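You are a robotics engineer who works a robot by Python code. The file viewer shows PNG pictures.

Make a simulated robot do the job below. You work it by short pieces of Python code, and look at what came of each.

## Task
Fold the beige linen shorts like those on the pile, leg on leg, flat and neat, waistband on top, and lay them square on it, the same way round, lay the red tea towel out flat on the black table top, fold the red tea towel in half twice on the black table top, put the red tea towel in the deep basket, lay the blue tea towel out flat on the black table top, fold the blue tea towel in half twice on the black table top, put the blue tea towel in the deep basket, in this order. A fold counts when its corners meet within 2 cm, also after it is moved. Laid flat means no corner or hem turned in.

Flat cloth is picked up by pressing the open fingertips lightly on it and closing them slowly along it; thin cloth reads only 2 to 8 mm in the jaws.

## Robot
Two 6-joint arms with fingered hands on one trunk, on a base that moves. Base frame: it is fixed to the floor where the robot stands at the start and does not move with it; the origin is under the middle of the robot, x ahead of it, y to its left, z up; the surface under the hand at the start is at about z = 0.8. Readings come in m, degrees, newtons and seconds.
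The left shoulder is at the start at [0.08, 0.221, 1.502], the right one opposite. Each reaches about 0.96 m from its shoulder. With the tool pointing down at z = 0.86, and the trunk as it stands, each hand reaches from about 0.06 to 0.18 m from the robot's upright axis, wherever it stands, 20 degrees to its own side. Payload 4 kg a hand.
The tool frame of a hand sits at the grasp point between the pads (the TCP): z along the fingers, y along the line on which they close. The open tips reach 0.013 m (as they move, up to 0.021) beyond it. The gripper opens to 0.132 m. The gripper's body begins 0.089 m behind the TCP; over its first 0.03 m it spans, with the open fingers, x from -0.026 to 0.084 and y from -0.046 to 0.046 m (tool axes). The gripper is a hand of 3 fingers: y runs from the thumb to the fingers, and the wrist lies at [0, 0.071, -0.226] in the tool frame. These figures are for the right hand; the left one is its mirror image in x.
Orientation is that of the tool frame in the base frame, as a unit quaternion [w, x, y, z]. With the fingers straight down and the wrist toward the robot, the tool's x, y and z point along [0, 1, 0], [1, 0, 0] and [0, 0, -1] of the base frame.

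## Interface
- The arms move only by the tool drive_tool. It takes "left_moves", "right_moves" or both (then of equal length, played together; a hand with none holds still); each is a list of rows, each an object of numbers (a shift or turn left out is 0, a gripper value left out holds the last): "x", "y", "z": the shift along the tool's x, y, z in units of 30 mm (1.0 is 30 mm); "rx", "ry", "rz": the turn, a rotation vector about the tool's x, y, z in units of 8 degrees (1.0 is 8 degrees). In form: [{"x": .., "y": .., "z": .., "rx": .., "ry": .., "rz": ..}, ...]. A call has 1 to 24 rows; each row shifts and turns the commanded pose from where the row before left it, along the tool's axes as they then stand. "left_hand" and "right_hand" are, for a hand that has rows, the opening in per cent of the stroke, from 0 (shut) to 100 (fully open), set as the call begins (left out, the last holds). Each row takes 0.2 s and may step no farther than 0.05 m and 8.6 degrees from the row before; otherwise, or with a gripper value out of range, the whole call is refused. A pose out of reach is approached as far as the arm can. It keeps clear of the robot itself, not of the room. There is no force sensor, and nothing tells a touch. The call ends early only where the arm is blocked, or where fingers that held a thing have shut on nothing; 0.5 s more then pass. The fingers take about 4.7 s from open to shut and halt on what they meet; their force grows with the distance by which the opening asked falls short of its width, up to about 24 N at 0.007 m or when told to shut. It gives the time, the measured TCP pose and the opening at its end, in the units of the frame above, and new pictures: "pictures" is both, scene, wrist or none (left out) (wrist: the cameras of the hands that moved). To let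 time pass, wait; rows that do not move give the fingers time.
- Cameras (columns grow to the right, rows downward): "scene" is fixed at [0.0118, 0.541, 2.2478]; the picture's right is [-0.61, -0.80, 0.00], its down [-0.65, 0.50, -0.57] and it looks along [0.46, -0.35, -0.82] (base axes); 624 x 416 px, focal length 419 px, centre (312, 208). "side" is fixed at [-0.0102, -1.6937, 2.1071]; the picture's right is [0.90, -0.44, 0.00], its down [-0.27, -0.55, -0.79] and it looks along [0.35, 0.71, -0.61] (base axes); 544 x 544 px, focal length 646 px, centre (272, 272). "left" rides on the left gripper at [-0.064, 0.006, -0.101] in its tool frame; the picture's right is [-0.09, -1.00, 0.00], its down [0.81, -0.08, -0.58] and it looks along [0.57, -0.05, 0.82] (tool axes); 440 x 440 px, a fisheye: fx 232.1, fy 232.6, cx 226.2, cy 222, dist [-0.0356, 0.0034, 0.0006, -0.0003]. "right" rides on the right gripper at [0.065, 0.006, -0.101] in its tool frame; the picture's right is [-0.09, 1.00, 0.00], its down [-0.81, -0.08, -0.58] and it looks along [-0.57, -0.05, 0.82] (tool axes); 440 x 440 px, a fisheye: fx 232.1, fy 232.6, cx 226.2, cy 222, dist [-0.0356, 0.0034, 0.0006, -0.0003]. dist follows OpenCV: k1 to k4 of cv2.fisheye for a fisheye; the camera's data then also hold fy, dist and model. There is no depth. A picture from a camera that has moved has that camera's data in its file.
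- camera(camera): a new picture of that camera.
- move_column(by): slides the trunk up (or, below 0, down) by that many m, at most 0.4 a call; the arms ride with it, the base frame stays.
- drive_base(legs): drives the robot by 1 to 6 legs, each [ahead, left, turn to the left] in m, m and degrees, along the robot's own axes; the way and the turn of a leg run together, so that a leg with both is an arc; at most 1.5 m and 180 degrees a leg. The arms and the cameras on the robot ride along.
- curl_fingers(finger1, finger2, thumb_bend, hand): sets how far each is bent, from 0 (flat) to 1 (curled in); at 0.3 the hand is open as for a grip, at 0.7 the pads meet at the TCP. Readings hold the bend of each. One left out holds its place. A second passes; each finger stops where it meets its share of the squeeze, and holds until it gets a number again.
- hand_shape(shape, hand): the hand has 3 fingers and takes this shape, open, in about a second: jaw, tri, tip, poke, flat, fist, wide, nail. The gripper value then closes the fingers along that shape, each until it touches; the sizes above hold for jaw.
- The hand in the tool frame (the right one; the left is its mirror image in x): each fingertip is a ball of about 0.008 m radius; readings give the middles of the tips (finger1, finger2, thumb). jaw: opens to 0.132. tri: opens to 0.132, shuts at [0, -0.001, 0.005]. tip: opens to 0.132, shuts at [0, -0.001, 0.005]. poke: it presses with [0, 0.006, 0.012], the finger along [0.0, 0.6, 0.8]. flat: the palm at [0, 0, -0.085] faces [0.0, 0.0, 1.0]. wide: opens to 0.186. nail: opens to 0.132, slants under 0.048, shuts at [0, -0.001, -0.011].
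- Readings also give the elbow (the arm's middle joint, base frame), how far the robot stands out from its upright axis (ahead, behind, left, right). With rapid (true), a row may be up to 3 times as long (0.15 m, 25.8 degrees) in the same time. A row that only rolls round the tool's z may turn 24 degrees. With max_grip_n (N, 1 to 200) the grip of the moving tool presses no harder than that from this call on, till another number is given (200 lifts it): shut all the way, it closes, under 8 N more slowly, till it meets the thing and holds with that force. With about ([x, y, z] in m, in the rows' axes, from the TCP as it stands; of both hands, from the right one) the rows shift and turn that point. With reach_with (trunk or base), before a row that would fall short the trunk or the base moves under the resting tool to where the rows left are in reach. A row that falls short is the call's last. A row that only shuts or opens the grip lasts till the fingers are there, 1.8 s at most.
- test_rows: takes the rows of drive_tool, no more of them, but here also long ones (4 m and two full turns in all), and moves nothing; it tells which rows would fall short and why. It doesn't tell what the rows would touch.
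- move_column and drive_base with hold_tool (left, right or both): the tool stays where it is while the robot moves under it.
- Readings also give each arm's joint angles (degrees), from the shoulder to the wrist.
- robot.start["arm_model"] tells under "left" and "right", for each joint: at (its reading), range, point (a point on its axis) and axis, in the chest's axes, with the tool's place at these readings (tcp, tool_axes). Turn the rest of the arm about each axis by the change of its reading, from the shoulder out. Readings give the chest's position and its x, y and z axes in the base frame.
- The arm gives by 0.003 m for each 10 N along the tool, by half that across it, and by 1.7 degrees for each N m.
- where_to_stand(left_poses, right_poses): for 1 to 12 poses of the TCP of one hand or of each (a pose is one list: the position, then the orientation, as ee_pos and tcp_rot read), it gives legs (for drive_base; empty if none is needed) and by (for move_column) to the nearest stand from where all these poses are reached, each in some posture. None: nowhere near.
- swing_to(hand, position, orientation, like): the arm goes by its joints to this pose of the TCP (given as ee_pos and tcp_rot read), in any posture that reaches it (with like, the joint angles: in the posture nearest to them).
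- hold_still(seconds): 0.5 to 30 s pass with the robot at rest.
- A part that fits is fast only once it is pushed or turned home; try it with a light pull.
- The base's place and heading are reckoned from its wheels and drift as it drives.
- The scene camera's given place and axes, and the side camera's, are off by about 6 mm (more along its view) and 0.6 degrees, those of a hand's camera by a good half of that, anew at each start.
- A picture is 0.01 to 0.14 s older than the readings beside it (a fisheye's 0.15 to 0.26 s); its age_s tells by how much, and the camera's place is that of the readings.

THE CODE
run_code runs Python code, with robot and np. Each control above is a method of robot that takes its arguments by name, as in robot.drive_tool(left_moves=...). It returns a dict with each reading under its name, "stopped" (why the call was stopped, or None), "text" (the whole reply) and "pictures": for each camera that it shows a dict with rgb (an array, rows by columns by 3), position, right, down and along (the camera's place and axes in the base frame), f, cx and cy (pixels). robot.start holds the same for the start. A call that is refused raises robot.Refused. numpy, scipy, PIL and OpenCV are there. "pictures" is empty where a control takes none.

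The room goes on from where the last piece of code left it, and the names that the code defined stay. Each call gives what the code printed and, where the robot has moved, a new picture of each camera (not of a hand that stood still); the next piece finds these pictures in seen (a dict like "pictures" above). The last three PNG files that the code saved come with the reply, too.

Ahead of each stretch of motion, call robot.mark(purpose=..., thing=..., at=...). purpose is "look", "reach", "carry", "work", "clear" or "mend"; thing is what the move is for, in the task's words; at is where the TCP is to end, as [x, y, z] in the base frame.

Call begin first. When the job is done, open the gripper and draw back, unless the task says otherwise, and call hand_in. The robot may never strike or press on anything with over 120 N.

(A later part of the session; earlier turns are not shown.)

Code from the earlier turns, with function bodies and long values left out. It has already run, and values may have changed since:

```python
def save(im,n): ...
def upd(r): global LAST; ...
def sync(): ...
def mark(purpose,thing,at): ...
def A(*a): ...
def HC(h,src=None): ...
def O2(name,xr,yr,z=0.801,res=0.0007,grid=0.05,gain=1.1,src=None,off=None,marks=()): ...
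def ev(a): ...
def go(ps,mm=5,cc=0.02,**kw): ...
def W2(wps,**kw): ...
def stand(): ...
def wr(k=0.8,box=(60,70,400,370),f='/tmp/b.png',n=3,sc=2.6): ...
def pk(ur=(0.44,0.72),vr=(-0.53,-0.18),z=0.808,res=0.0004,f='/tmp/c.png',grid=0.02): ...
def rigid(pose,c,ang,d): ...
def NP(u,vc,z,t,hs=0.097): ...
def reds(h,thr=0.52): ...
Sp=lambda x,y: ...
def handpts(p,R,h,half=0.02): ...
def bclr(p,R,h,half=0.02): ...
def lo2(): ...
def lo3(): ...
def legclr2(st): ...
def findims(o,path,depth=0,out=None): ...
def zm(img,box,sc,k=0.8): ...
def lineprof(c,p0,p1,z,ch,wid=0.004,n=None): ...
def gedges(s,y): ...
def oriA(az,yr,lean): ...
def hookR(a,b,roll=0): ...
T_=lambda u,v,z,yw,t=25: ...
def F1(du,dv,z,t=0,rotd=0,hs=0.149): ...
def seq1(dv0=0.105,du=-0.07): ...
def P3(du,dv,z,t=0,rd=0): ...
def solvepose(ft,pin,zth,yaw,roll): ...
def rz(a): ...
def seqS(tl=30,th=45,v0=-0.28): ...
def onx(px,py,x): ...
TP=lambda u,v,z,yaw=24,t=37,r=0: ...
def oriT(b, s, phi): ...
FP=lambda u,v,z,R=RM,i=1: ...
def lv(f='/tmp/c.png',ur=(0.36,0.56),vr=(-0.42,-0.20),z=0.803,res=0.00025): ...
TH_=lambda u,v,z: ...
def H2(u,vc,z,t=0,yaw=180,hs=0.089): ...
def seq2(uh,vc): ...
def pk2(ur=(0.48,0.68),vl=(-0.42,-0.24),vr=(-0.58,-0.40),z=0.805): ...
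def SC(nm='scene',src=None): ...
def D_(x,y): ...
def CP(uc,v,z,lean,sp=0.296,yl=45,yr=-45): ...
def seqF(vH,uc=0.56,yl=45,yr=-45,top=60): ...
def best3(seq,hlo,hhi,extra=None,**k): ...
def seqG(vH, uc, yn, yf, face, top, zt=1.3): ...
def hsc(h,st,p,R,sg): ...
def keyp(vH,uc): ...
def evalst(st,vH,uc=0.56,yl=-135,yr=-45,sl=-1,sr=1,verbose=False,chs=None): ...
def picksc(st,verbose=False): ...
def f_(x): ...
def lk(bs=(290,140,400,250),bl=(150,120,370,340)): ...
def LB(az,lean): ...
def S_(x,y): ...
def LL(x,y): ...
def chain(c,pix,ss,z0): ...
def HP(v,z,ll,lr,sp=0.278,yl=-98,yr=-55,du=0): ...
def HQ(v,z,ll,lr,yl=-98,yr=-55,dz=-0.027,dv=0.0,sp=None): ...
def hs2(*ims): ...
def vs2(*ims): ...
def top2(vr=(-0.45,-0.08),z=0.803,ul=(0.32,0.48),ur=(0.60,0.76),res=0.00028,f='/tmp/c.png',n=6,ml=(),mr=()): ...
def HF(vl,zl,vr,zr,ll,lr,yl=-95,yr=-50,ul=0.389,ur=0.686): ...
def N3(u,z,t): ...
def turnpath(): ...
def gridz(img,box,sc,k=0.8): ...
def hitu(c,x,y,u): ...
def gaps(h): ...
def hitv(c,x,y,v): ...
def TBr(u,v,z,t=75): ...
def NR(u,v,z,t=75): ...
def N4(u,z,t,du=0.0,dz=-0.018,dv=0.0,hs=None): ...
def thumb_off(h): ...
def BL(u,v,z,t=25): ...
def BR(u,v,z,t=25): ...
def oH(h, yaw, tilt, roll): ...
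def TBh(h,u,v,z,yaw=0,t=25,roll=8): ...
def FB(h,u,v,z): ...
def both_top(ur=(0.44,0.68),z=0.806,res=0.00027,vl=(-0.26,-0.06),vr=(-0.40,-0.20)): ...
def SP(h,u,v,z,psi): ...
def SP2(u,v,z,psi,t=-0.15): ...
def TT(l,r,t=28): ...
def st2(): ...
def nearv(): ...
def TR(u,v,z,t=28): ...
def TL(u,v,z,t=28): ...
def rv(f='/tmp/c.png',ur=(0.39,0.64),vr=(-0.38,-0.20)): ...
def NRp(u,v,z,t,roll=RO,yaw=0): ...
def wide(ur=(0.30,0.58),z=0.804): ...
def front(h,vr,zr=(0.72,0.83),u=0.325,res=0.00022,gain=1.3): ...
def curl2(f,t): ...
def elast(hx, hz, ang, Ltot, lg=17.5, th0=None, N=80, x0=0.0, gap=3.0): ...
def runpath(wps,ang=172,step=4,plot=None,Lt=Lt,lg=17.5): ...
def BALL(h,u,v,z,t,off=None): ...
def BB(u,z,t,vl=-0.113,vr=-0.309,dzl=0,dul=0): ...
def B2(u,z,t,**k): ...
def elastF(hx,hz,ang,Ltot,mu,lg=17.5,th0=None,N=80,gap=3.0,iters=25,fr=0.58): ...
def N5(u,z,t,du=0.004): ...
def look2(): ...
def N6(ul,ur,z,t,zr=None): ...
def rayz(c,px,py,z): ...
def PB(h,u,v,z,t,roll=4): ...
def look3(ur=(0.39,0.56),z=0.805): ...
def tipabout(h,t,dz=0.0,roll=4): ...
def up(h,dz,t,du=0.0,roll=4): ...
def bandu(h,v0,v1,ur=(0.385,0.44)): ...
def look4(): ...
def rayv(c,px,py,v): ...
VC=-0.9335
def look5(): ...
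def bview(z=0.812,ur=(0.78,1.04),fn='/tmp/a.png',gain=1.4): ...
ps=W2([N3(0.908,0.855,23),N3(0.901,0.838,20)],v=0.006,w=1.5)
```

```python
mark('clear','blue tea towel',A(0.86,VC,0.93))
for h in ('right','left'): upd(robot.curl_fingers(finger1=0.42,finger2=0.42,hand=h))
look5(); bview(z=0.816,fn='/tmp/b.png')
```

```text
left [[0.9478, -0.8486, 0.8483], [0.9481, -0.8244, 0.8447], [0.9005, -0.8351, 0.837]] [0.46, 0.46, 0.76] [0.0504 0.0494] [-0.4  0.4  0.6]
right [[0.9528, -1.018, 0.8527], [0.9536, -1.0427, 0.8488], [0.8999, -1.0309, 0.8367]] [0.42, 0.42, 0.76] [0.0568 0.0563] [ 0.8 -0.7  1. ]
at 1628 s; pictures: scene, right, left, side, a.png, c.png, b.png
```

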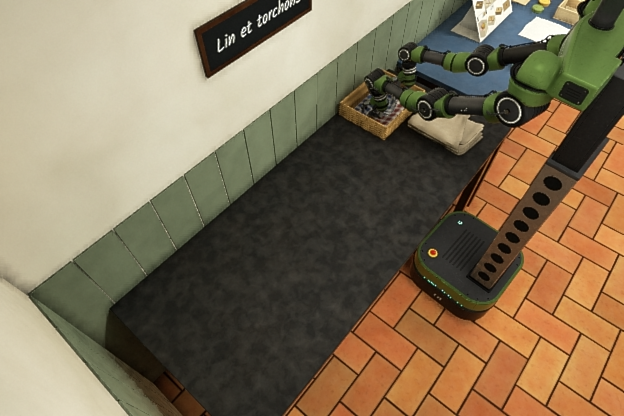

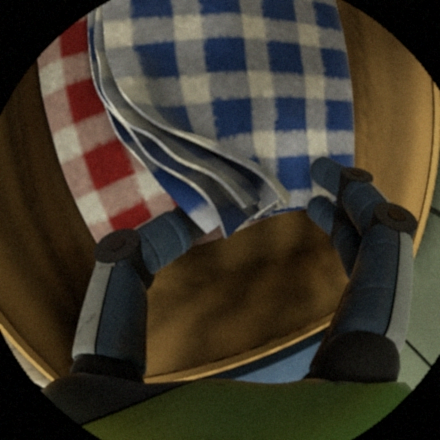

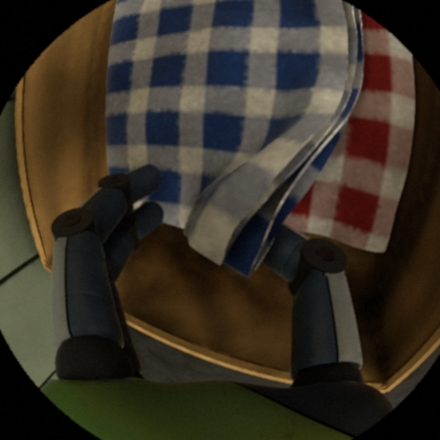

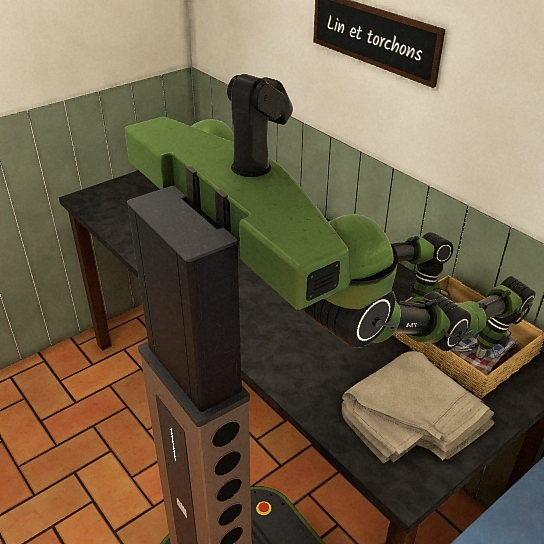

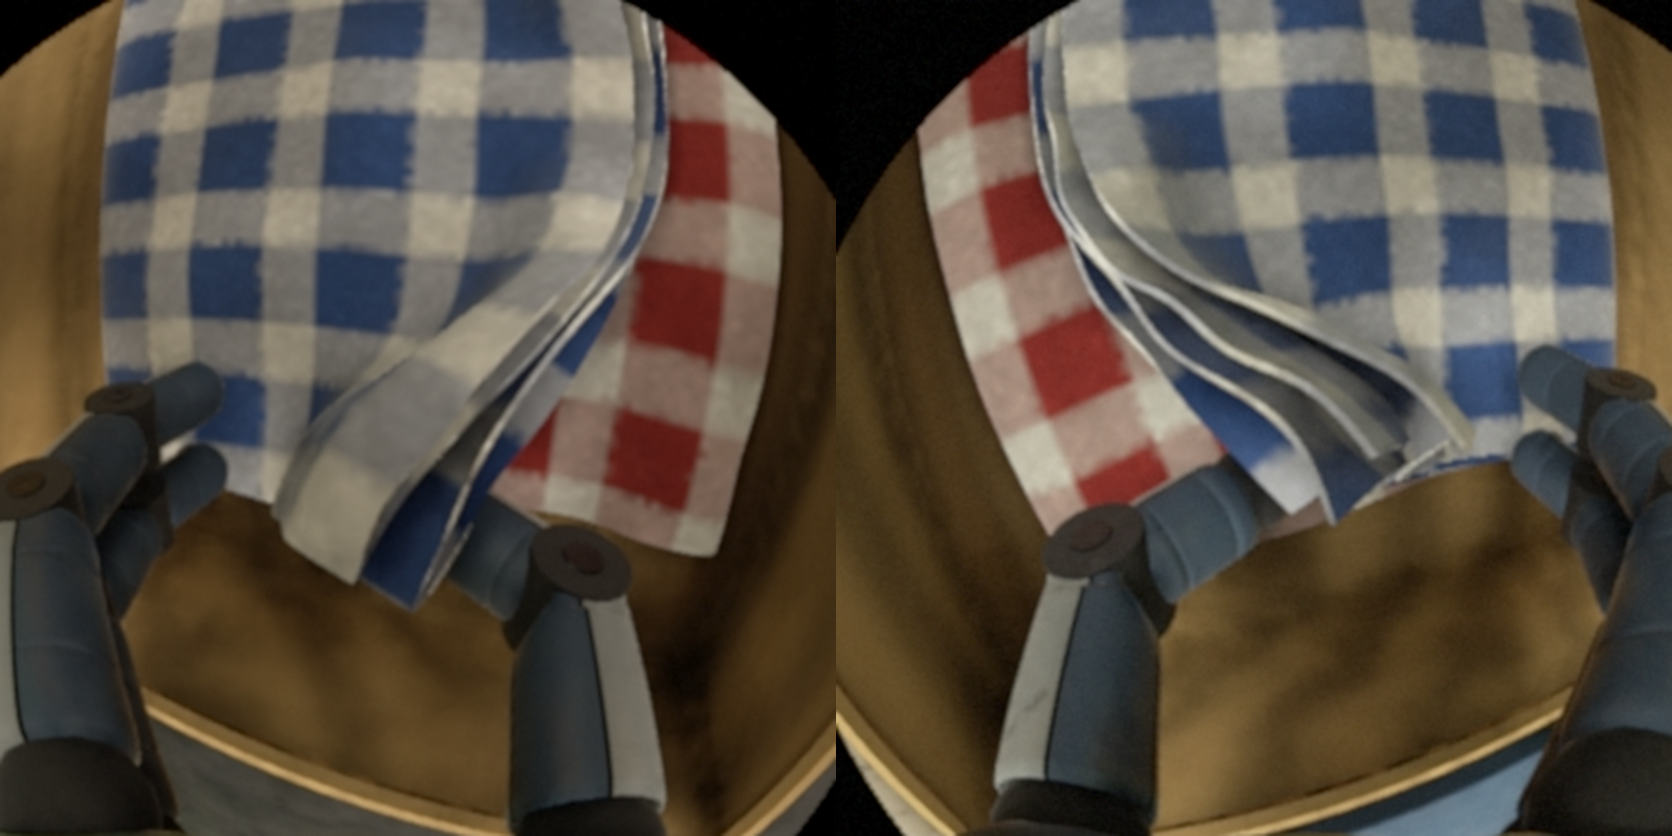

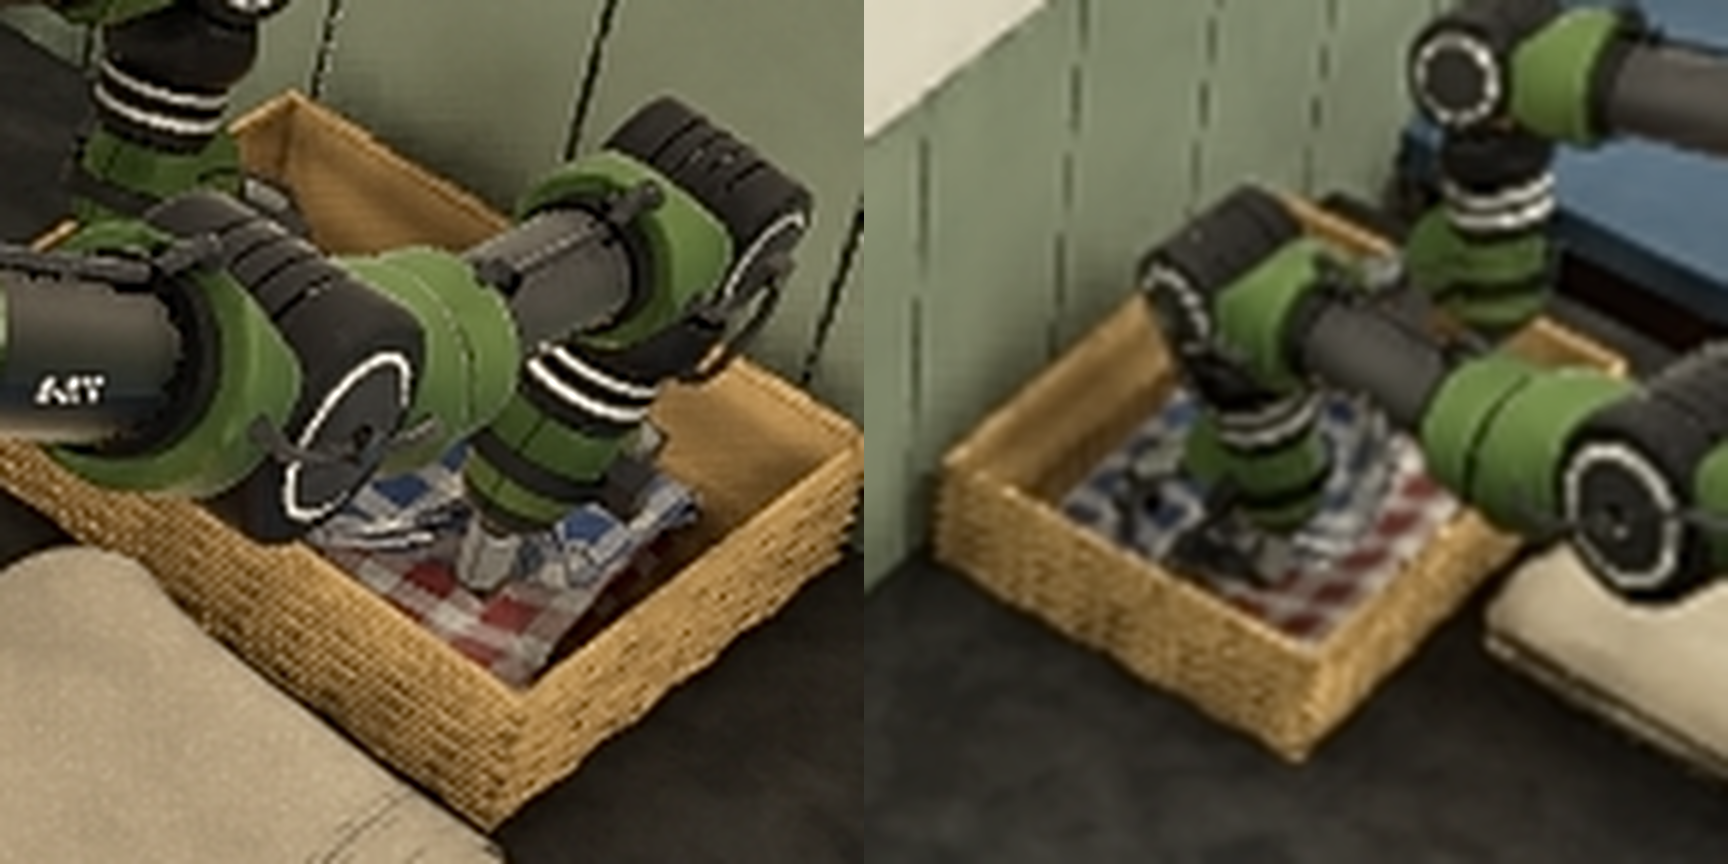

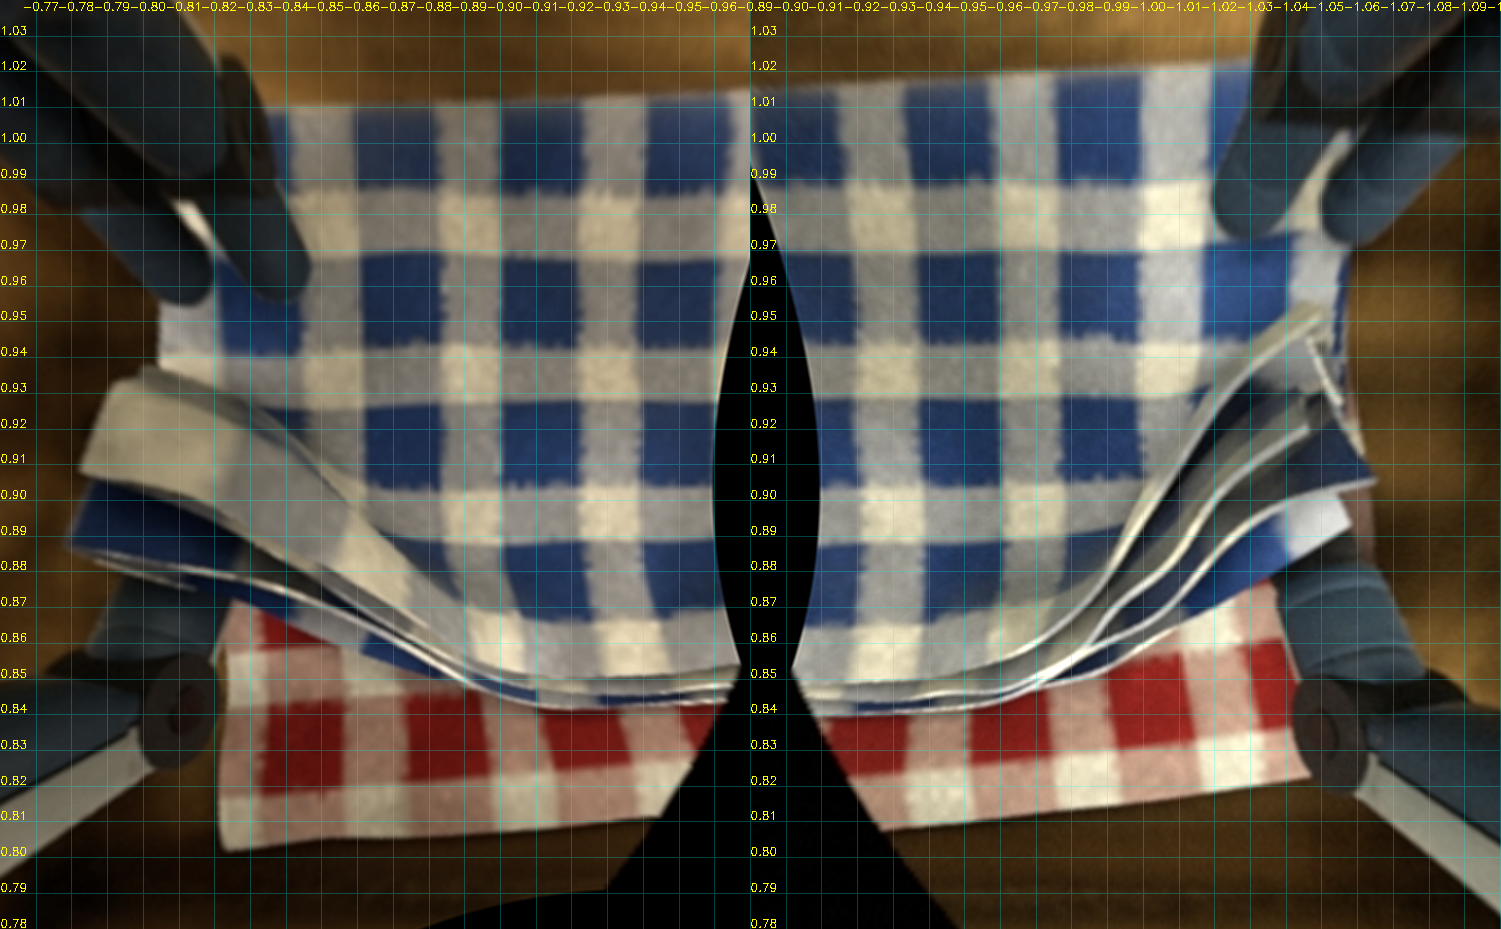

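```python
ps=W2([N3(0.886,0.836,19),N3(0.868,0.836,17)],v=0.006,w=1.5)
print(bclr(*N3(0.868,0.836,17)[0],'left',0.01))
go(ps,mm=3,cc=0.0)
look5(); bview(z=0.816,fn='/tmp/b.png')
```

```text
{'wall': np.float64(0.154), 'far': np.float64(0.131), 'near': np.float64(0.025), 'left': np.float64(0.034), 'right': np.float64(0.238)}
rows 8 margin (8.5, 'right', 7, [-5.0, 42.0, 41.0, 7.0, -106.0, -2.0]) clear (0.126, 0) jump 3 minj4 28
left [[0.9198, -0.8484, 0.8486], [0.9208, -0.8249, 0.8454], [0.8664, -0.8347, 0.835]] [0.42, 0.42, 0.76] [0.0567 0.0562] [0.6 0.  0.6]
right [[0.9195, -1.0177, 0.8483], [0.9202, -1.0424, 0.8443], [0.8659, -1.0308, 0.8348]] [0.42, 0.42, 0.76] [0.0568 0.0563] [ 1.8 -0.8  0.9]
at 1631 s; pictures: scene, right, left, side, a.png, c.png, b.png
```

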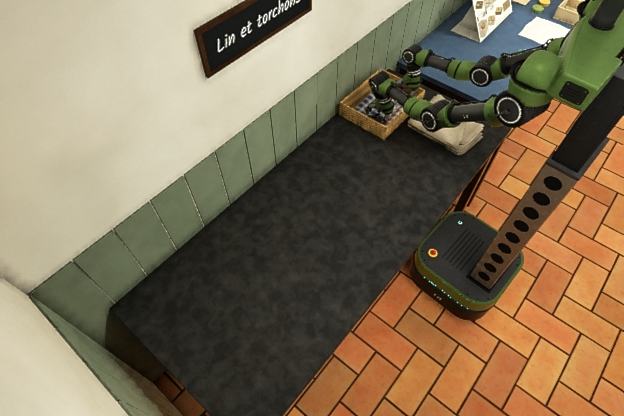

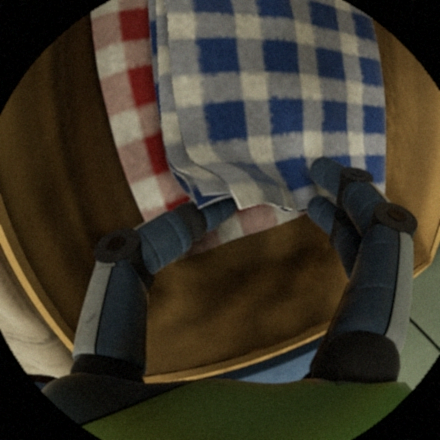

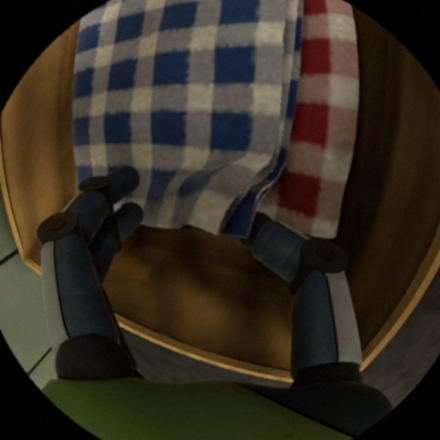

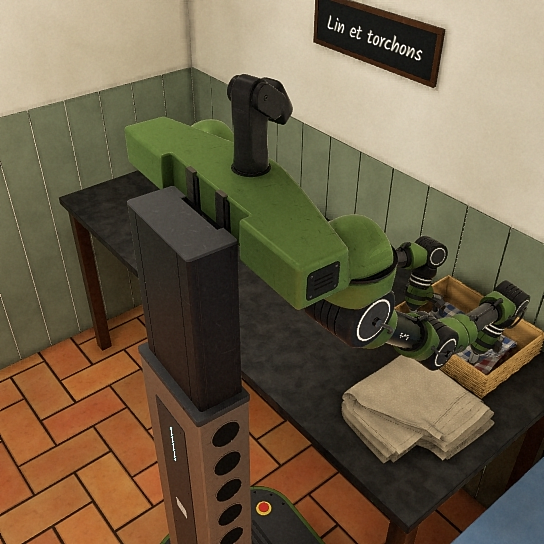

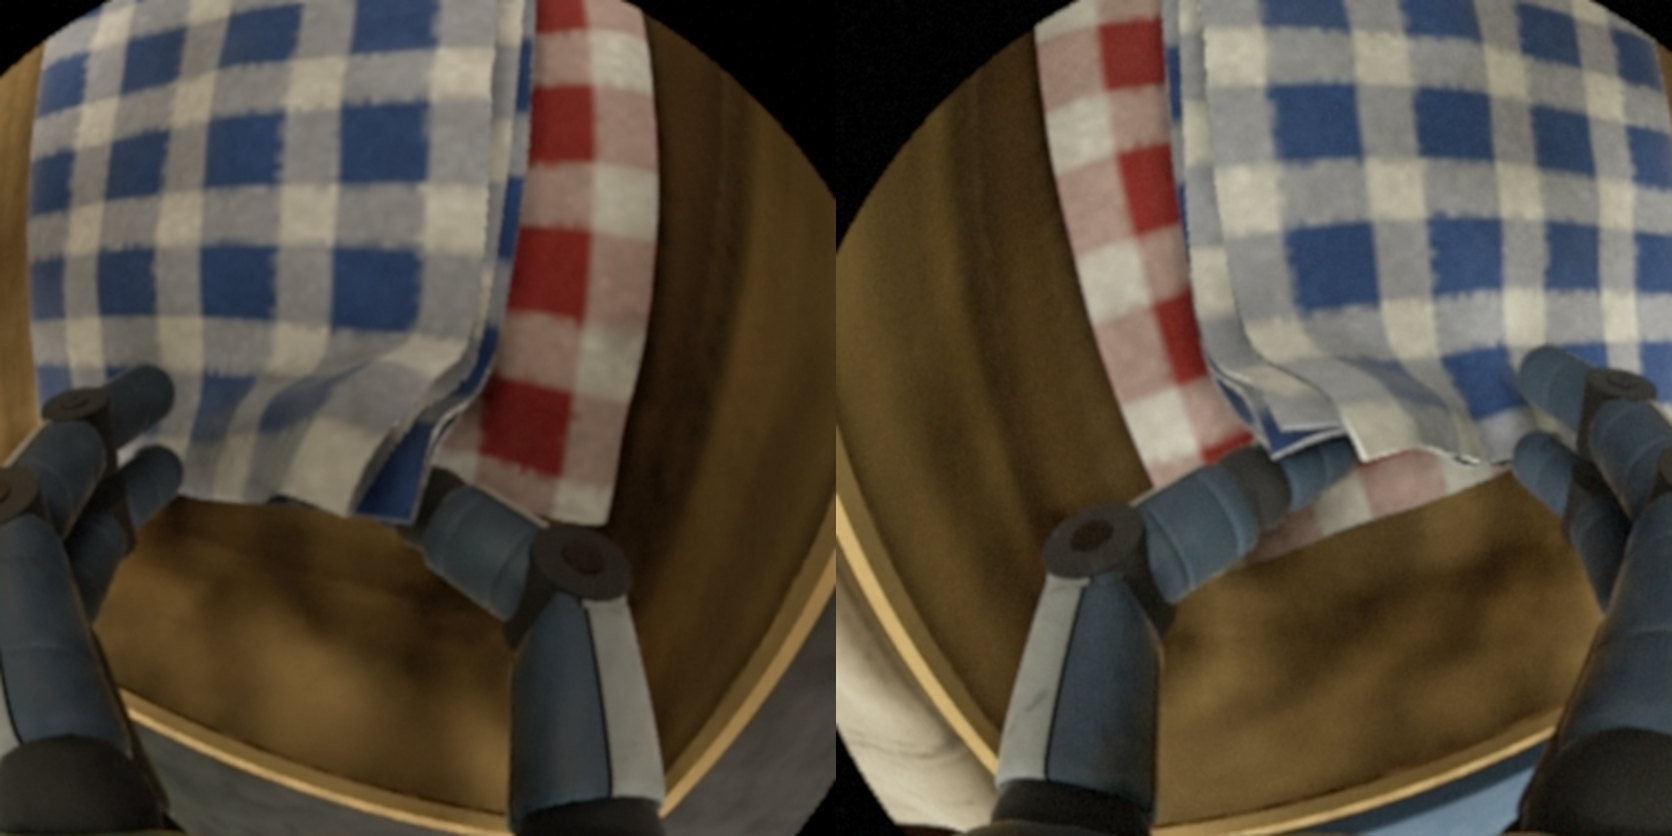

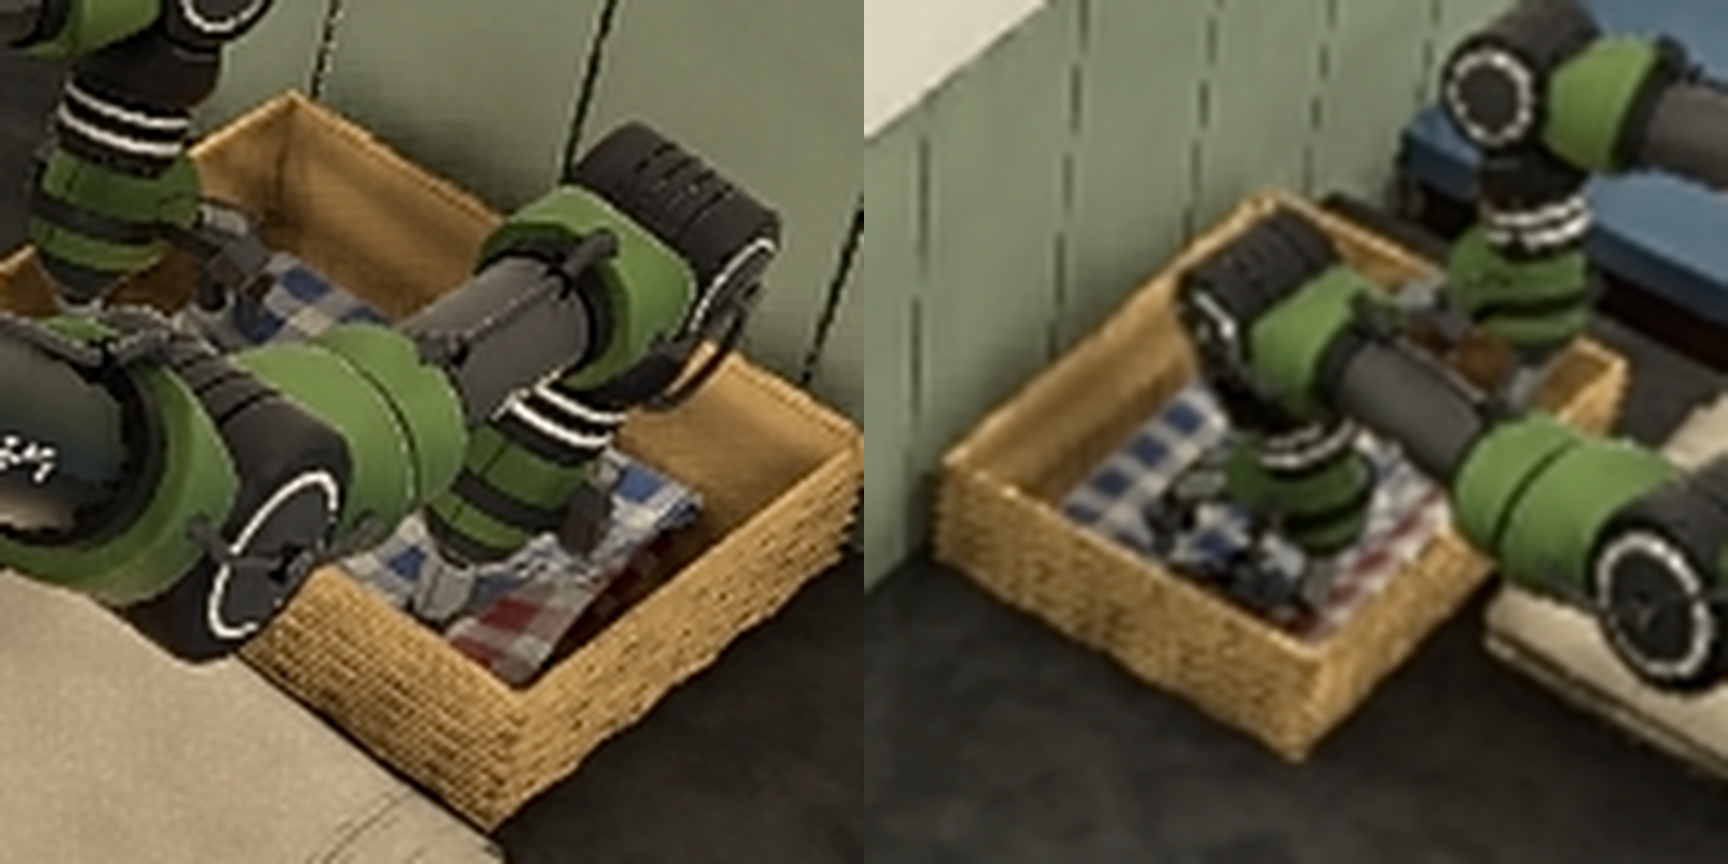

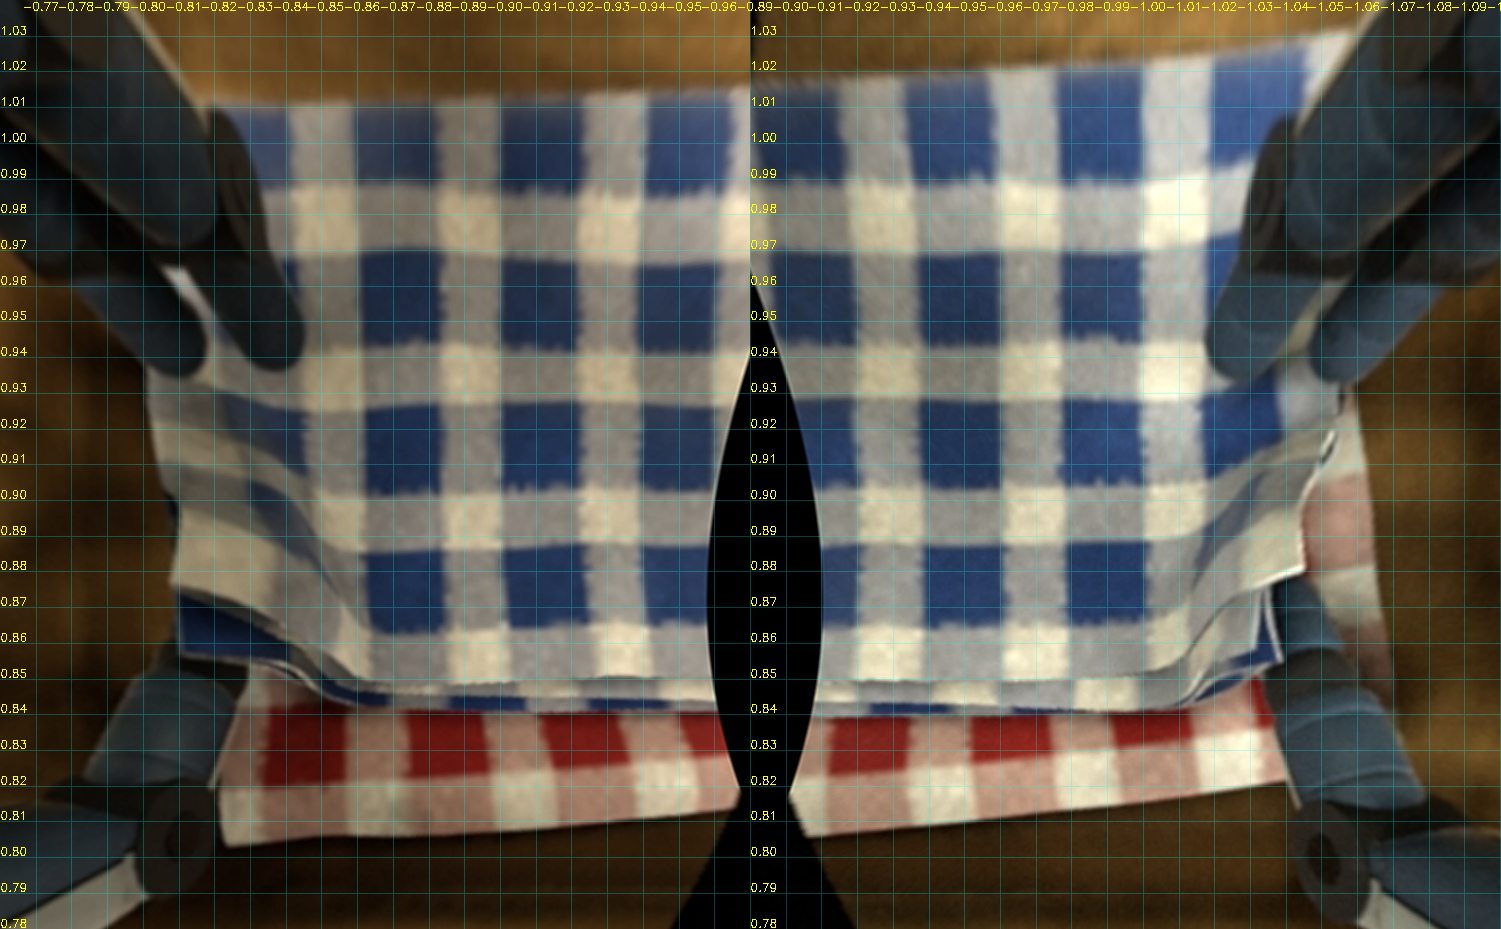

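```python
L_,R_=NP(0.871,-0.9325,0.845,14.5,0.113)
print(bclr(*L_,'left',0.036),bclr(*R_,'right',0.036))
ps=W2([(L_,R_)],v=0.005,w=1.5)
go(ps,mm=3,cc=0.0)
for h in ('right','left'): upd(robot.curl_fingers(thumb_bend=0.54,hand=h))
look5(); bview(z=0.816,fn='/tmp/b.png')
```

```text
{'wall': np.float64(0.135), 'far': np.float64(0.229), 'near': np.float64(0.016), 'left': np.float64(0.027), 'right': np.float64(0.266)} {'wall': np.float64(0.135), 'far': np.float64(0.229), 'near': np.float64(0.016), 'left': np.float64(0.267), 'right': np.float64(0.026)}
rows 6 margin (7.5, 'right', 5, [-3.0, 46.0, 36.0, 7.0, -107.0, -3.0]) clear (0.129, 0) jump 1 minj4 36
left [[0.9241, -0.8325, 0.8556], [0.9249, -0.8091, 0.8523], [0.8382, -0.8201, 0.8316]] [0.42, 0.42, 0.54] [0.0901 0.0899] [-0.1  0.2  0.3]
right [[0.9246, -1.0323, 0.8542], [0.9249, -1.057, 0.8502], [0.8385, -1.0442, 0.8302]] [0.42, 0.42, 0.54] [0.0902 0.0896] [ 0.3 -0.6  1.6]
at 1635 s; pictures: scene, right, left, side, a.png, c.png, b.png
```

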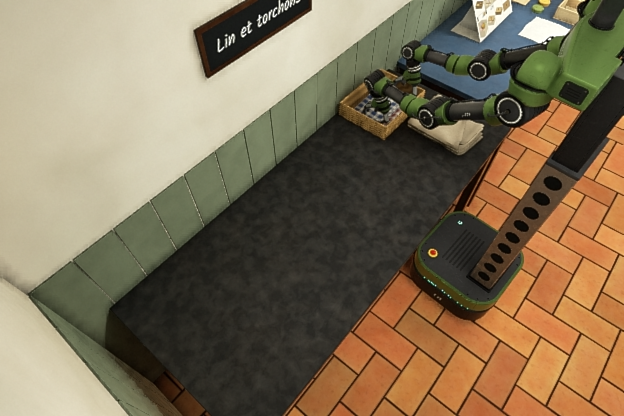

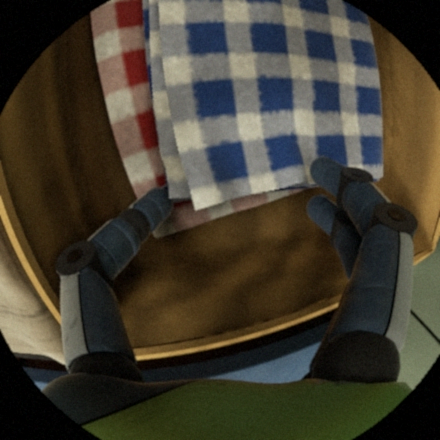

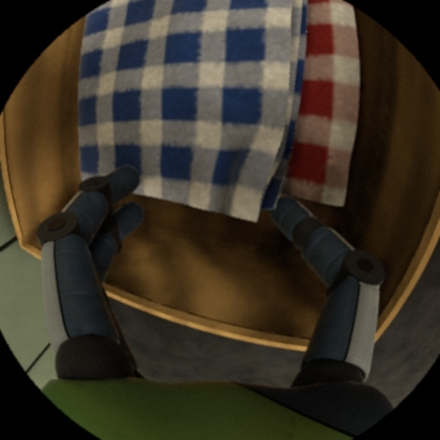

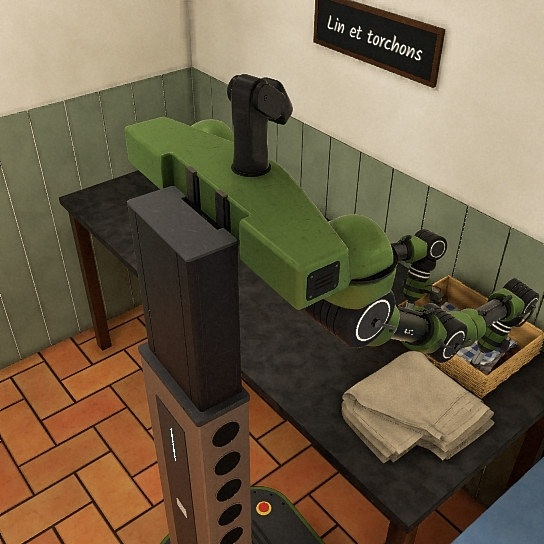

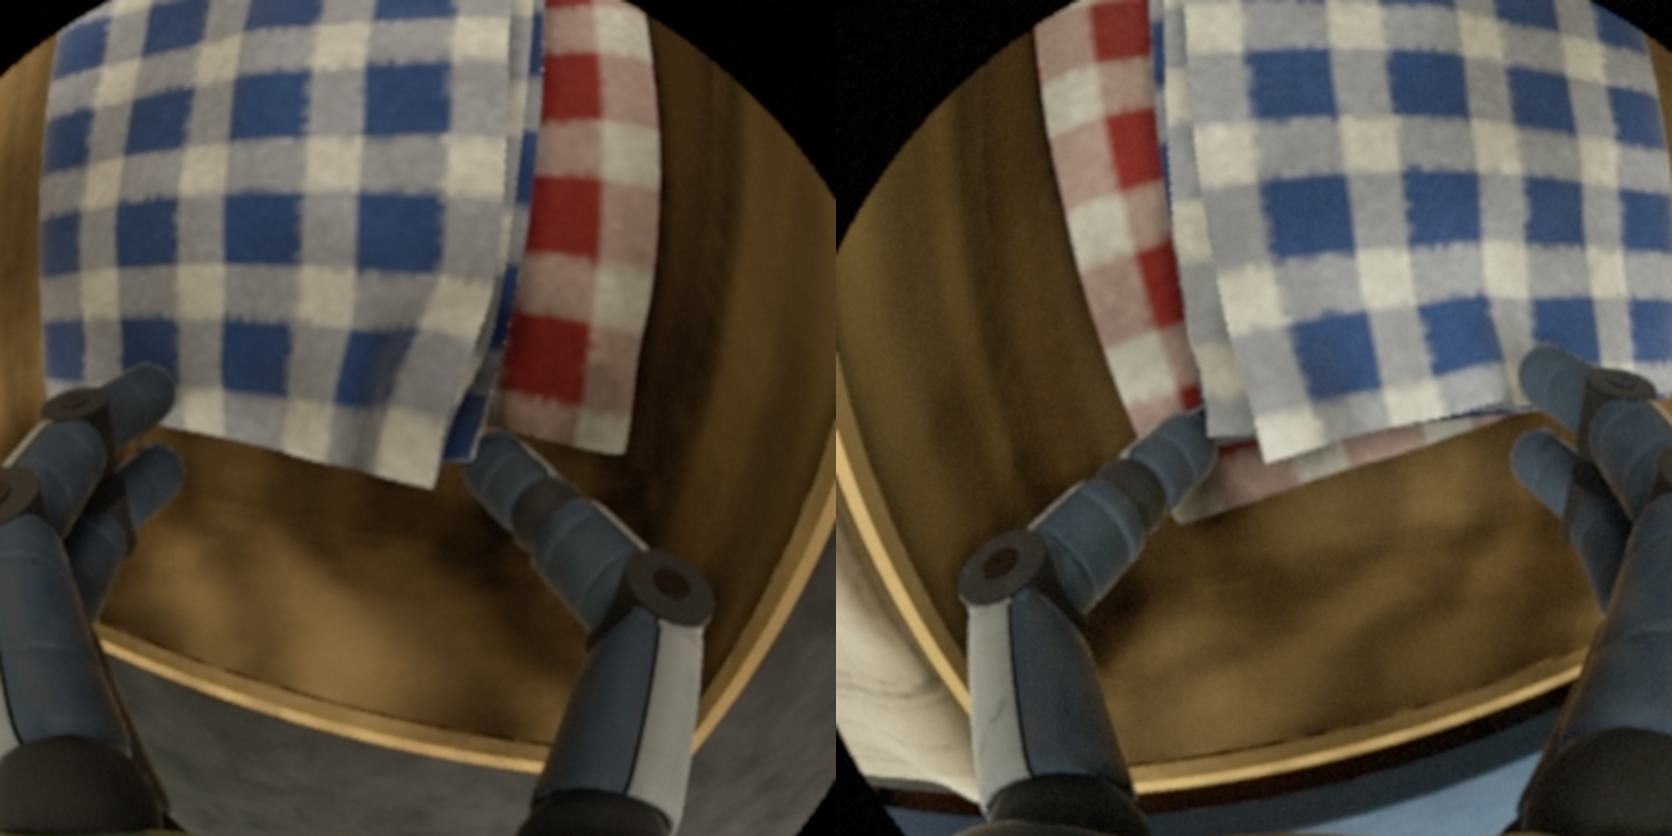

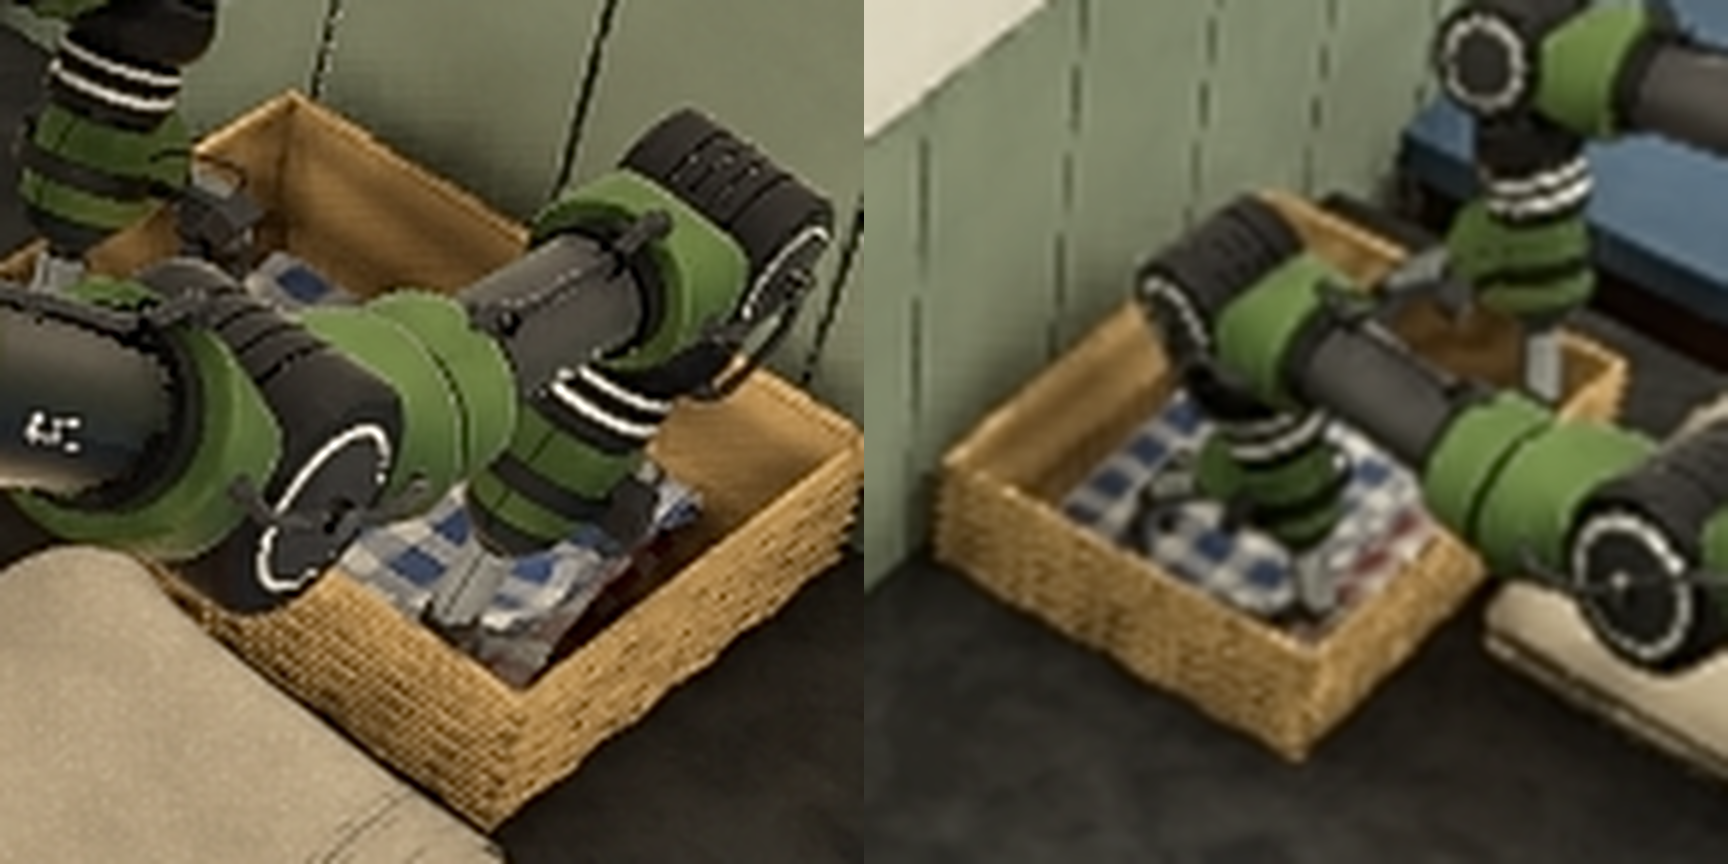

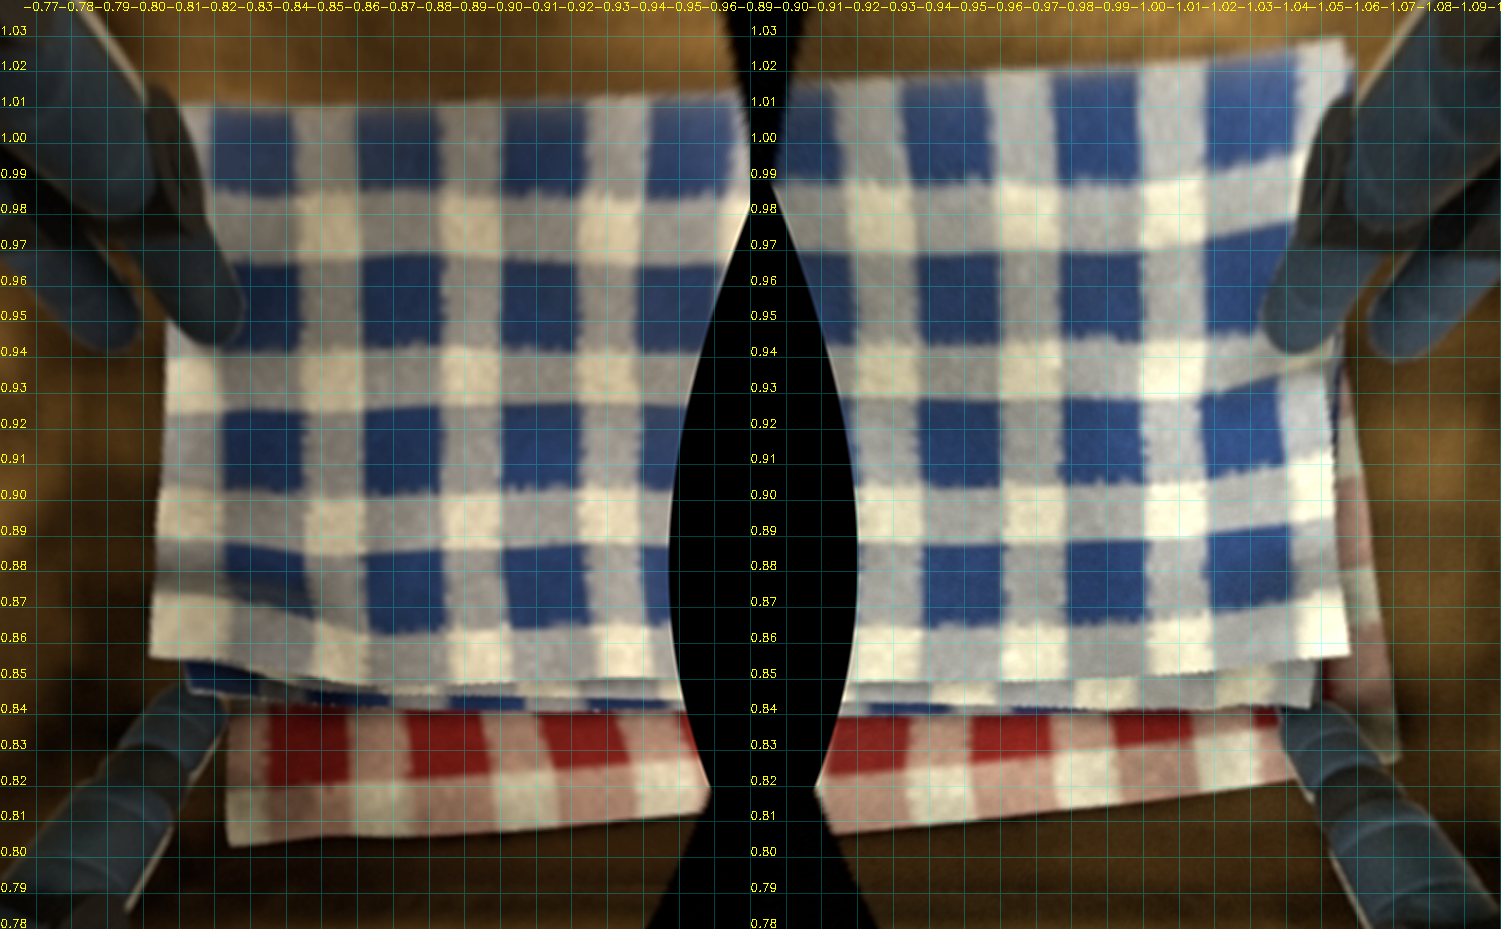

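```python
mark('clear','blue tea towel',A(0.87,VC,0.90))
def N7(u,z,t,hs=0.114): return NP(u,-0.9325,z,t,hs)
for w in ((0.8645,0.8465,13.5),(0.864,0.865,13.5),(0.866,0.895,16)):
    print(bclr(*N7(*w)[0],'left',0.036) if w[1]<0.88 else '')
ps=W2([N7(0.8645,0.8465,13.5),N7(0.864,0.868,14),N7(0.867,0.895,18)],v=0.005,w=1.5)
go(ps,mm=1.5,cc=0.0)
look5(); bview(z=0.818,fn='/tmp/b.png')
```

```text
{'wall': np.float64(0.14), 'far': np.float64(0.235), 'near': np.float64(0.011), 'left': np.float64(0.026), 'right': np.float64(0.267)}
{'wall': np.float64(0.141), 'far': np.float64(0.235), 'near': np.float64(0.015), 'left': np.float64(0.029), 'right': np.float64(0.267)}

rows 13 margin (-2.8, 'right', 12, [-3.0, 39.0, 57.0, 7.0, -118.0, -2.0]) clear (0.157, 0) jump 2 minj4 37
Traceback (most recent call last):
  File "code740", line 6, in <module>
    go(ps,mm=1.5,cc=0.0)
    ~~^^^^^^^^^^^^^^^^^^
  File "code188", line 4, in go
    if m[0]<mm or m[1]<cc: raise RuntimeError('path not OK %s'%(m,))
                           ^^^^^^^^^^^^^^^^^^^^^^^^^^^^^^^^^^^^^^^^^
RuntimeError: path not OK (-2.8, 0.157, np.float64(2.370754230800145))
at 1635 s; pictures: none, as the robot has not moved
```

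```python
ps=W2([N7(0.8645,0.8465,13.5)],v=0.004,w=1.5)
go(ps,mm=1.5,cc=0.0)
upd(robot.move_column(by=0.045)); sync(); print(stand())
look5(); bview(z=0.818,fn='/tmp/b.png')
```

```text
rows 4 margin (5.5, 'right', 3, [-3.0, 45.0, 38.0, 7.0, -109.0, -3.0]) clear (0.156, 0) jump 1 minj4 37
(0.18146991793903627, -0.8548218056046119, -3.1999999999999997, 1.4369)
left [[0.9181, -0.8314, 0.9008], [0.919, -0.8079, 0.8974], [0.8318, -0.8189, 0.8784]] [0.42, 0.42, 0.54] [0.0901 0.0899] [0. 0. 0.]
right [[0.9187, -1.0332, 0.8989], [0.9189, -1.0579, 0.895], [0.832, -1.0452, 0.8768]] [0.42, 0.42, 0.54] [0.0902 0.0896] [0. 0. 0.]
at 1637 s; pictures: scene, right, left, side, a.png, c.png, b.png
```

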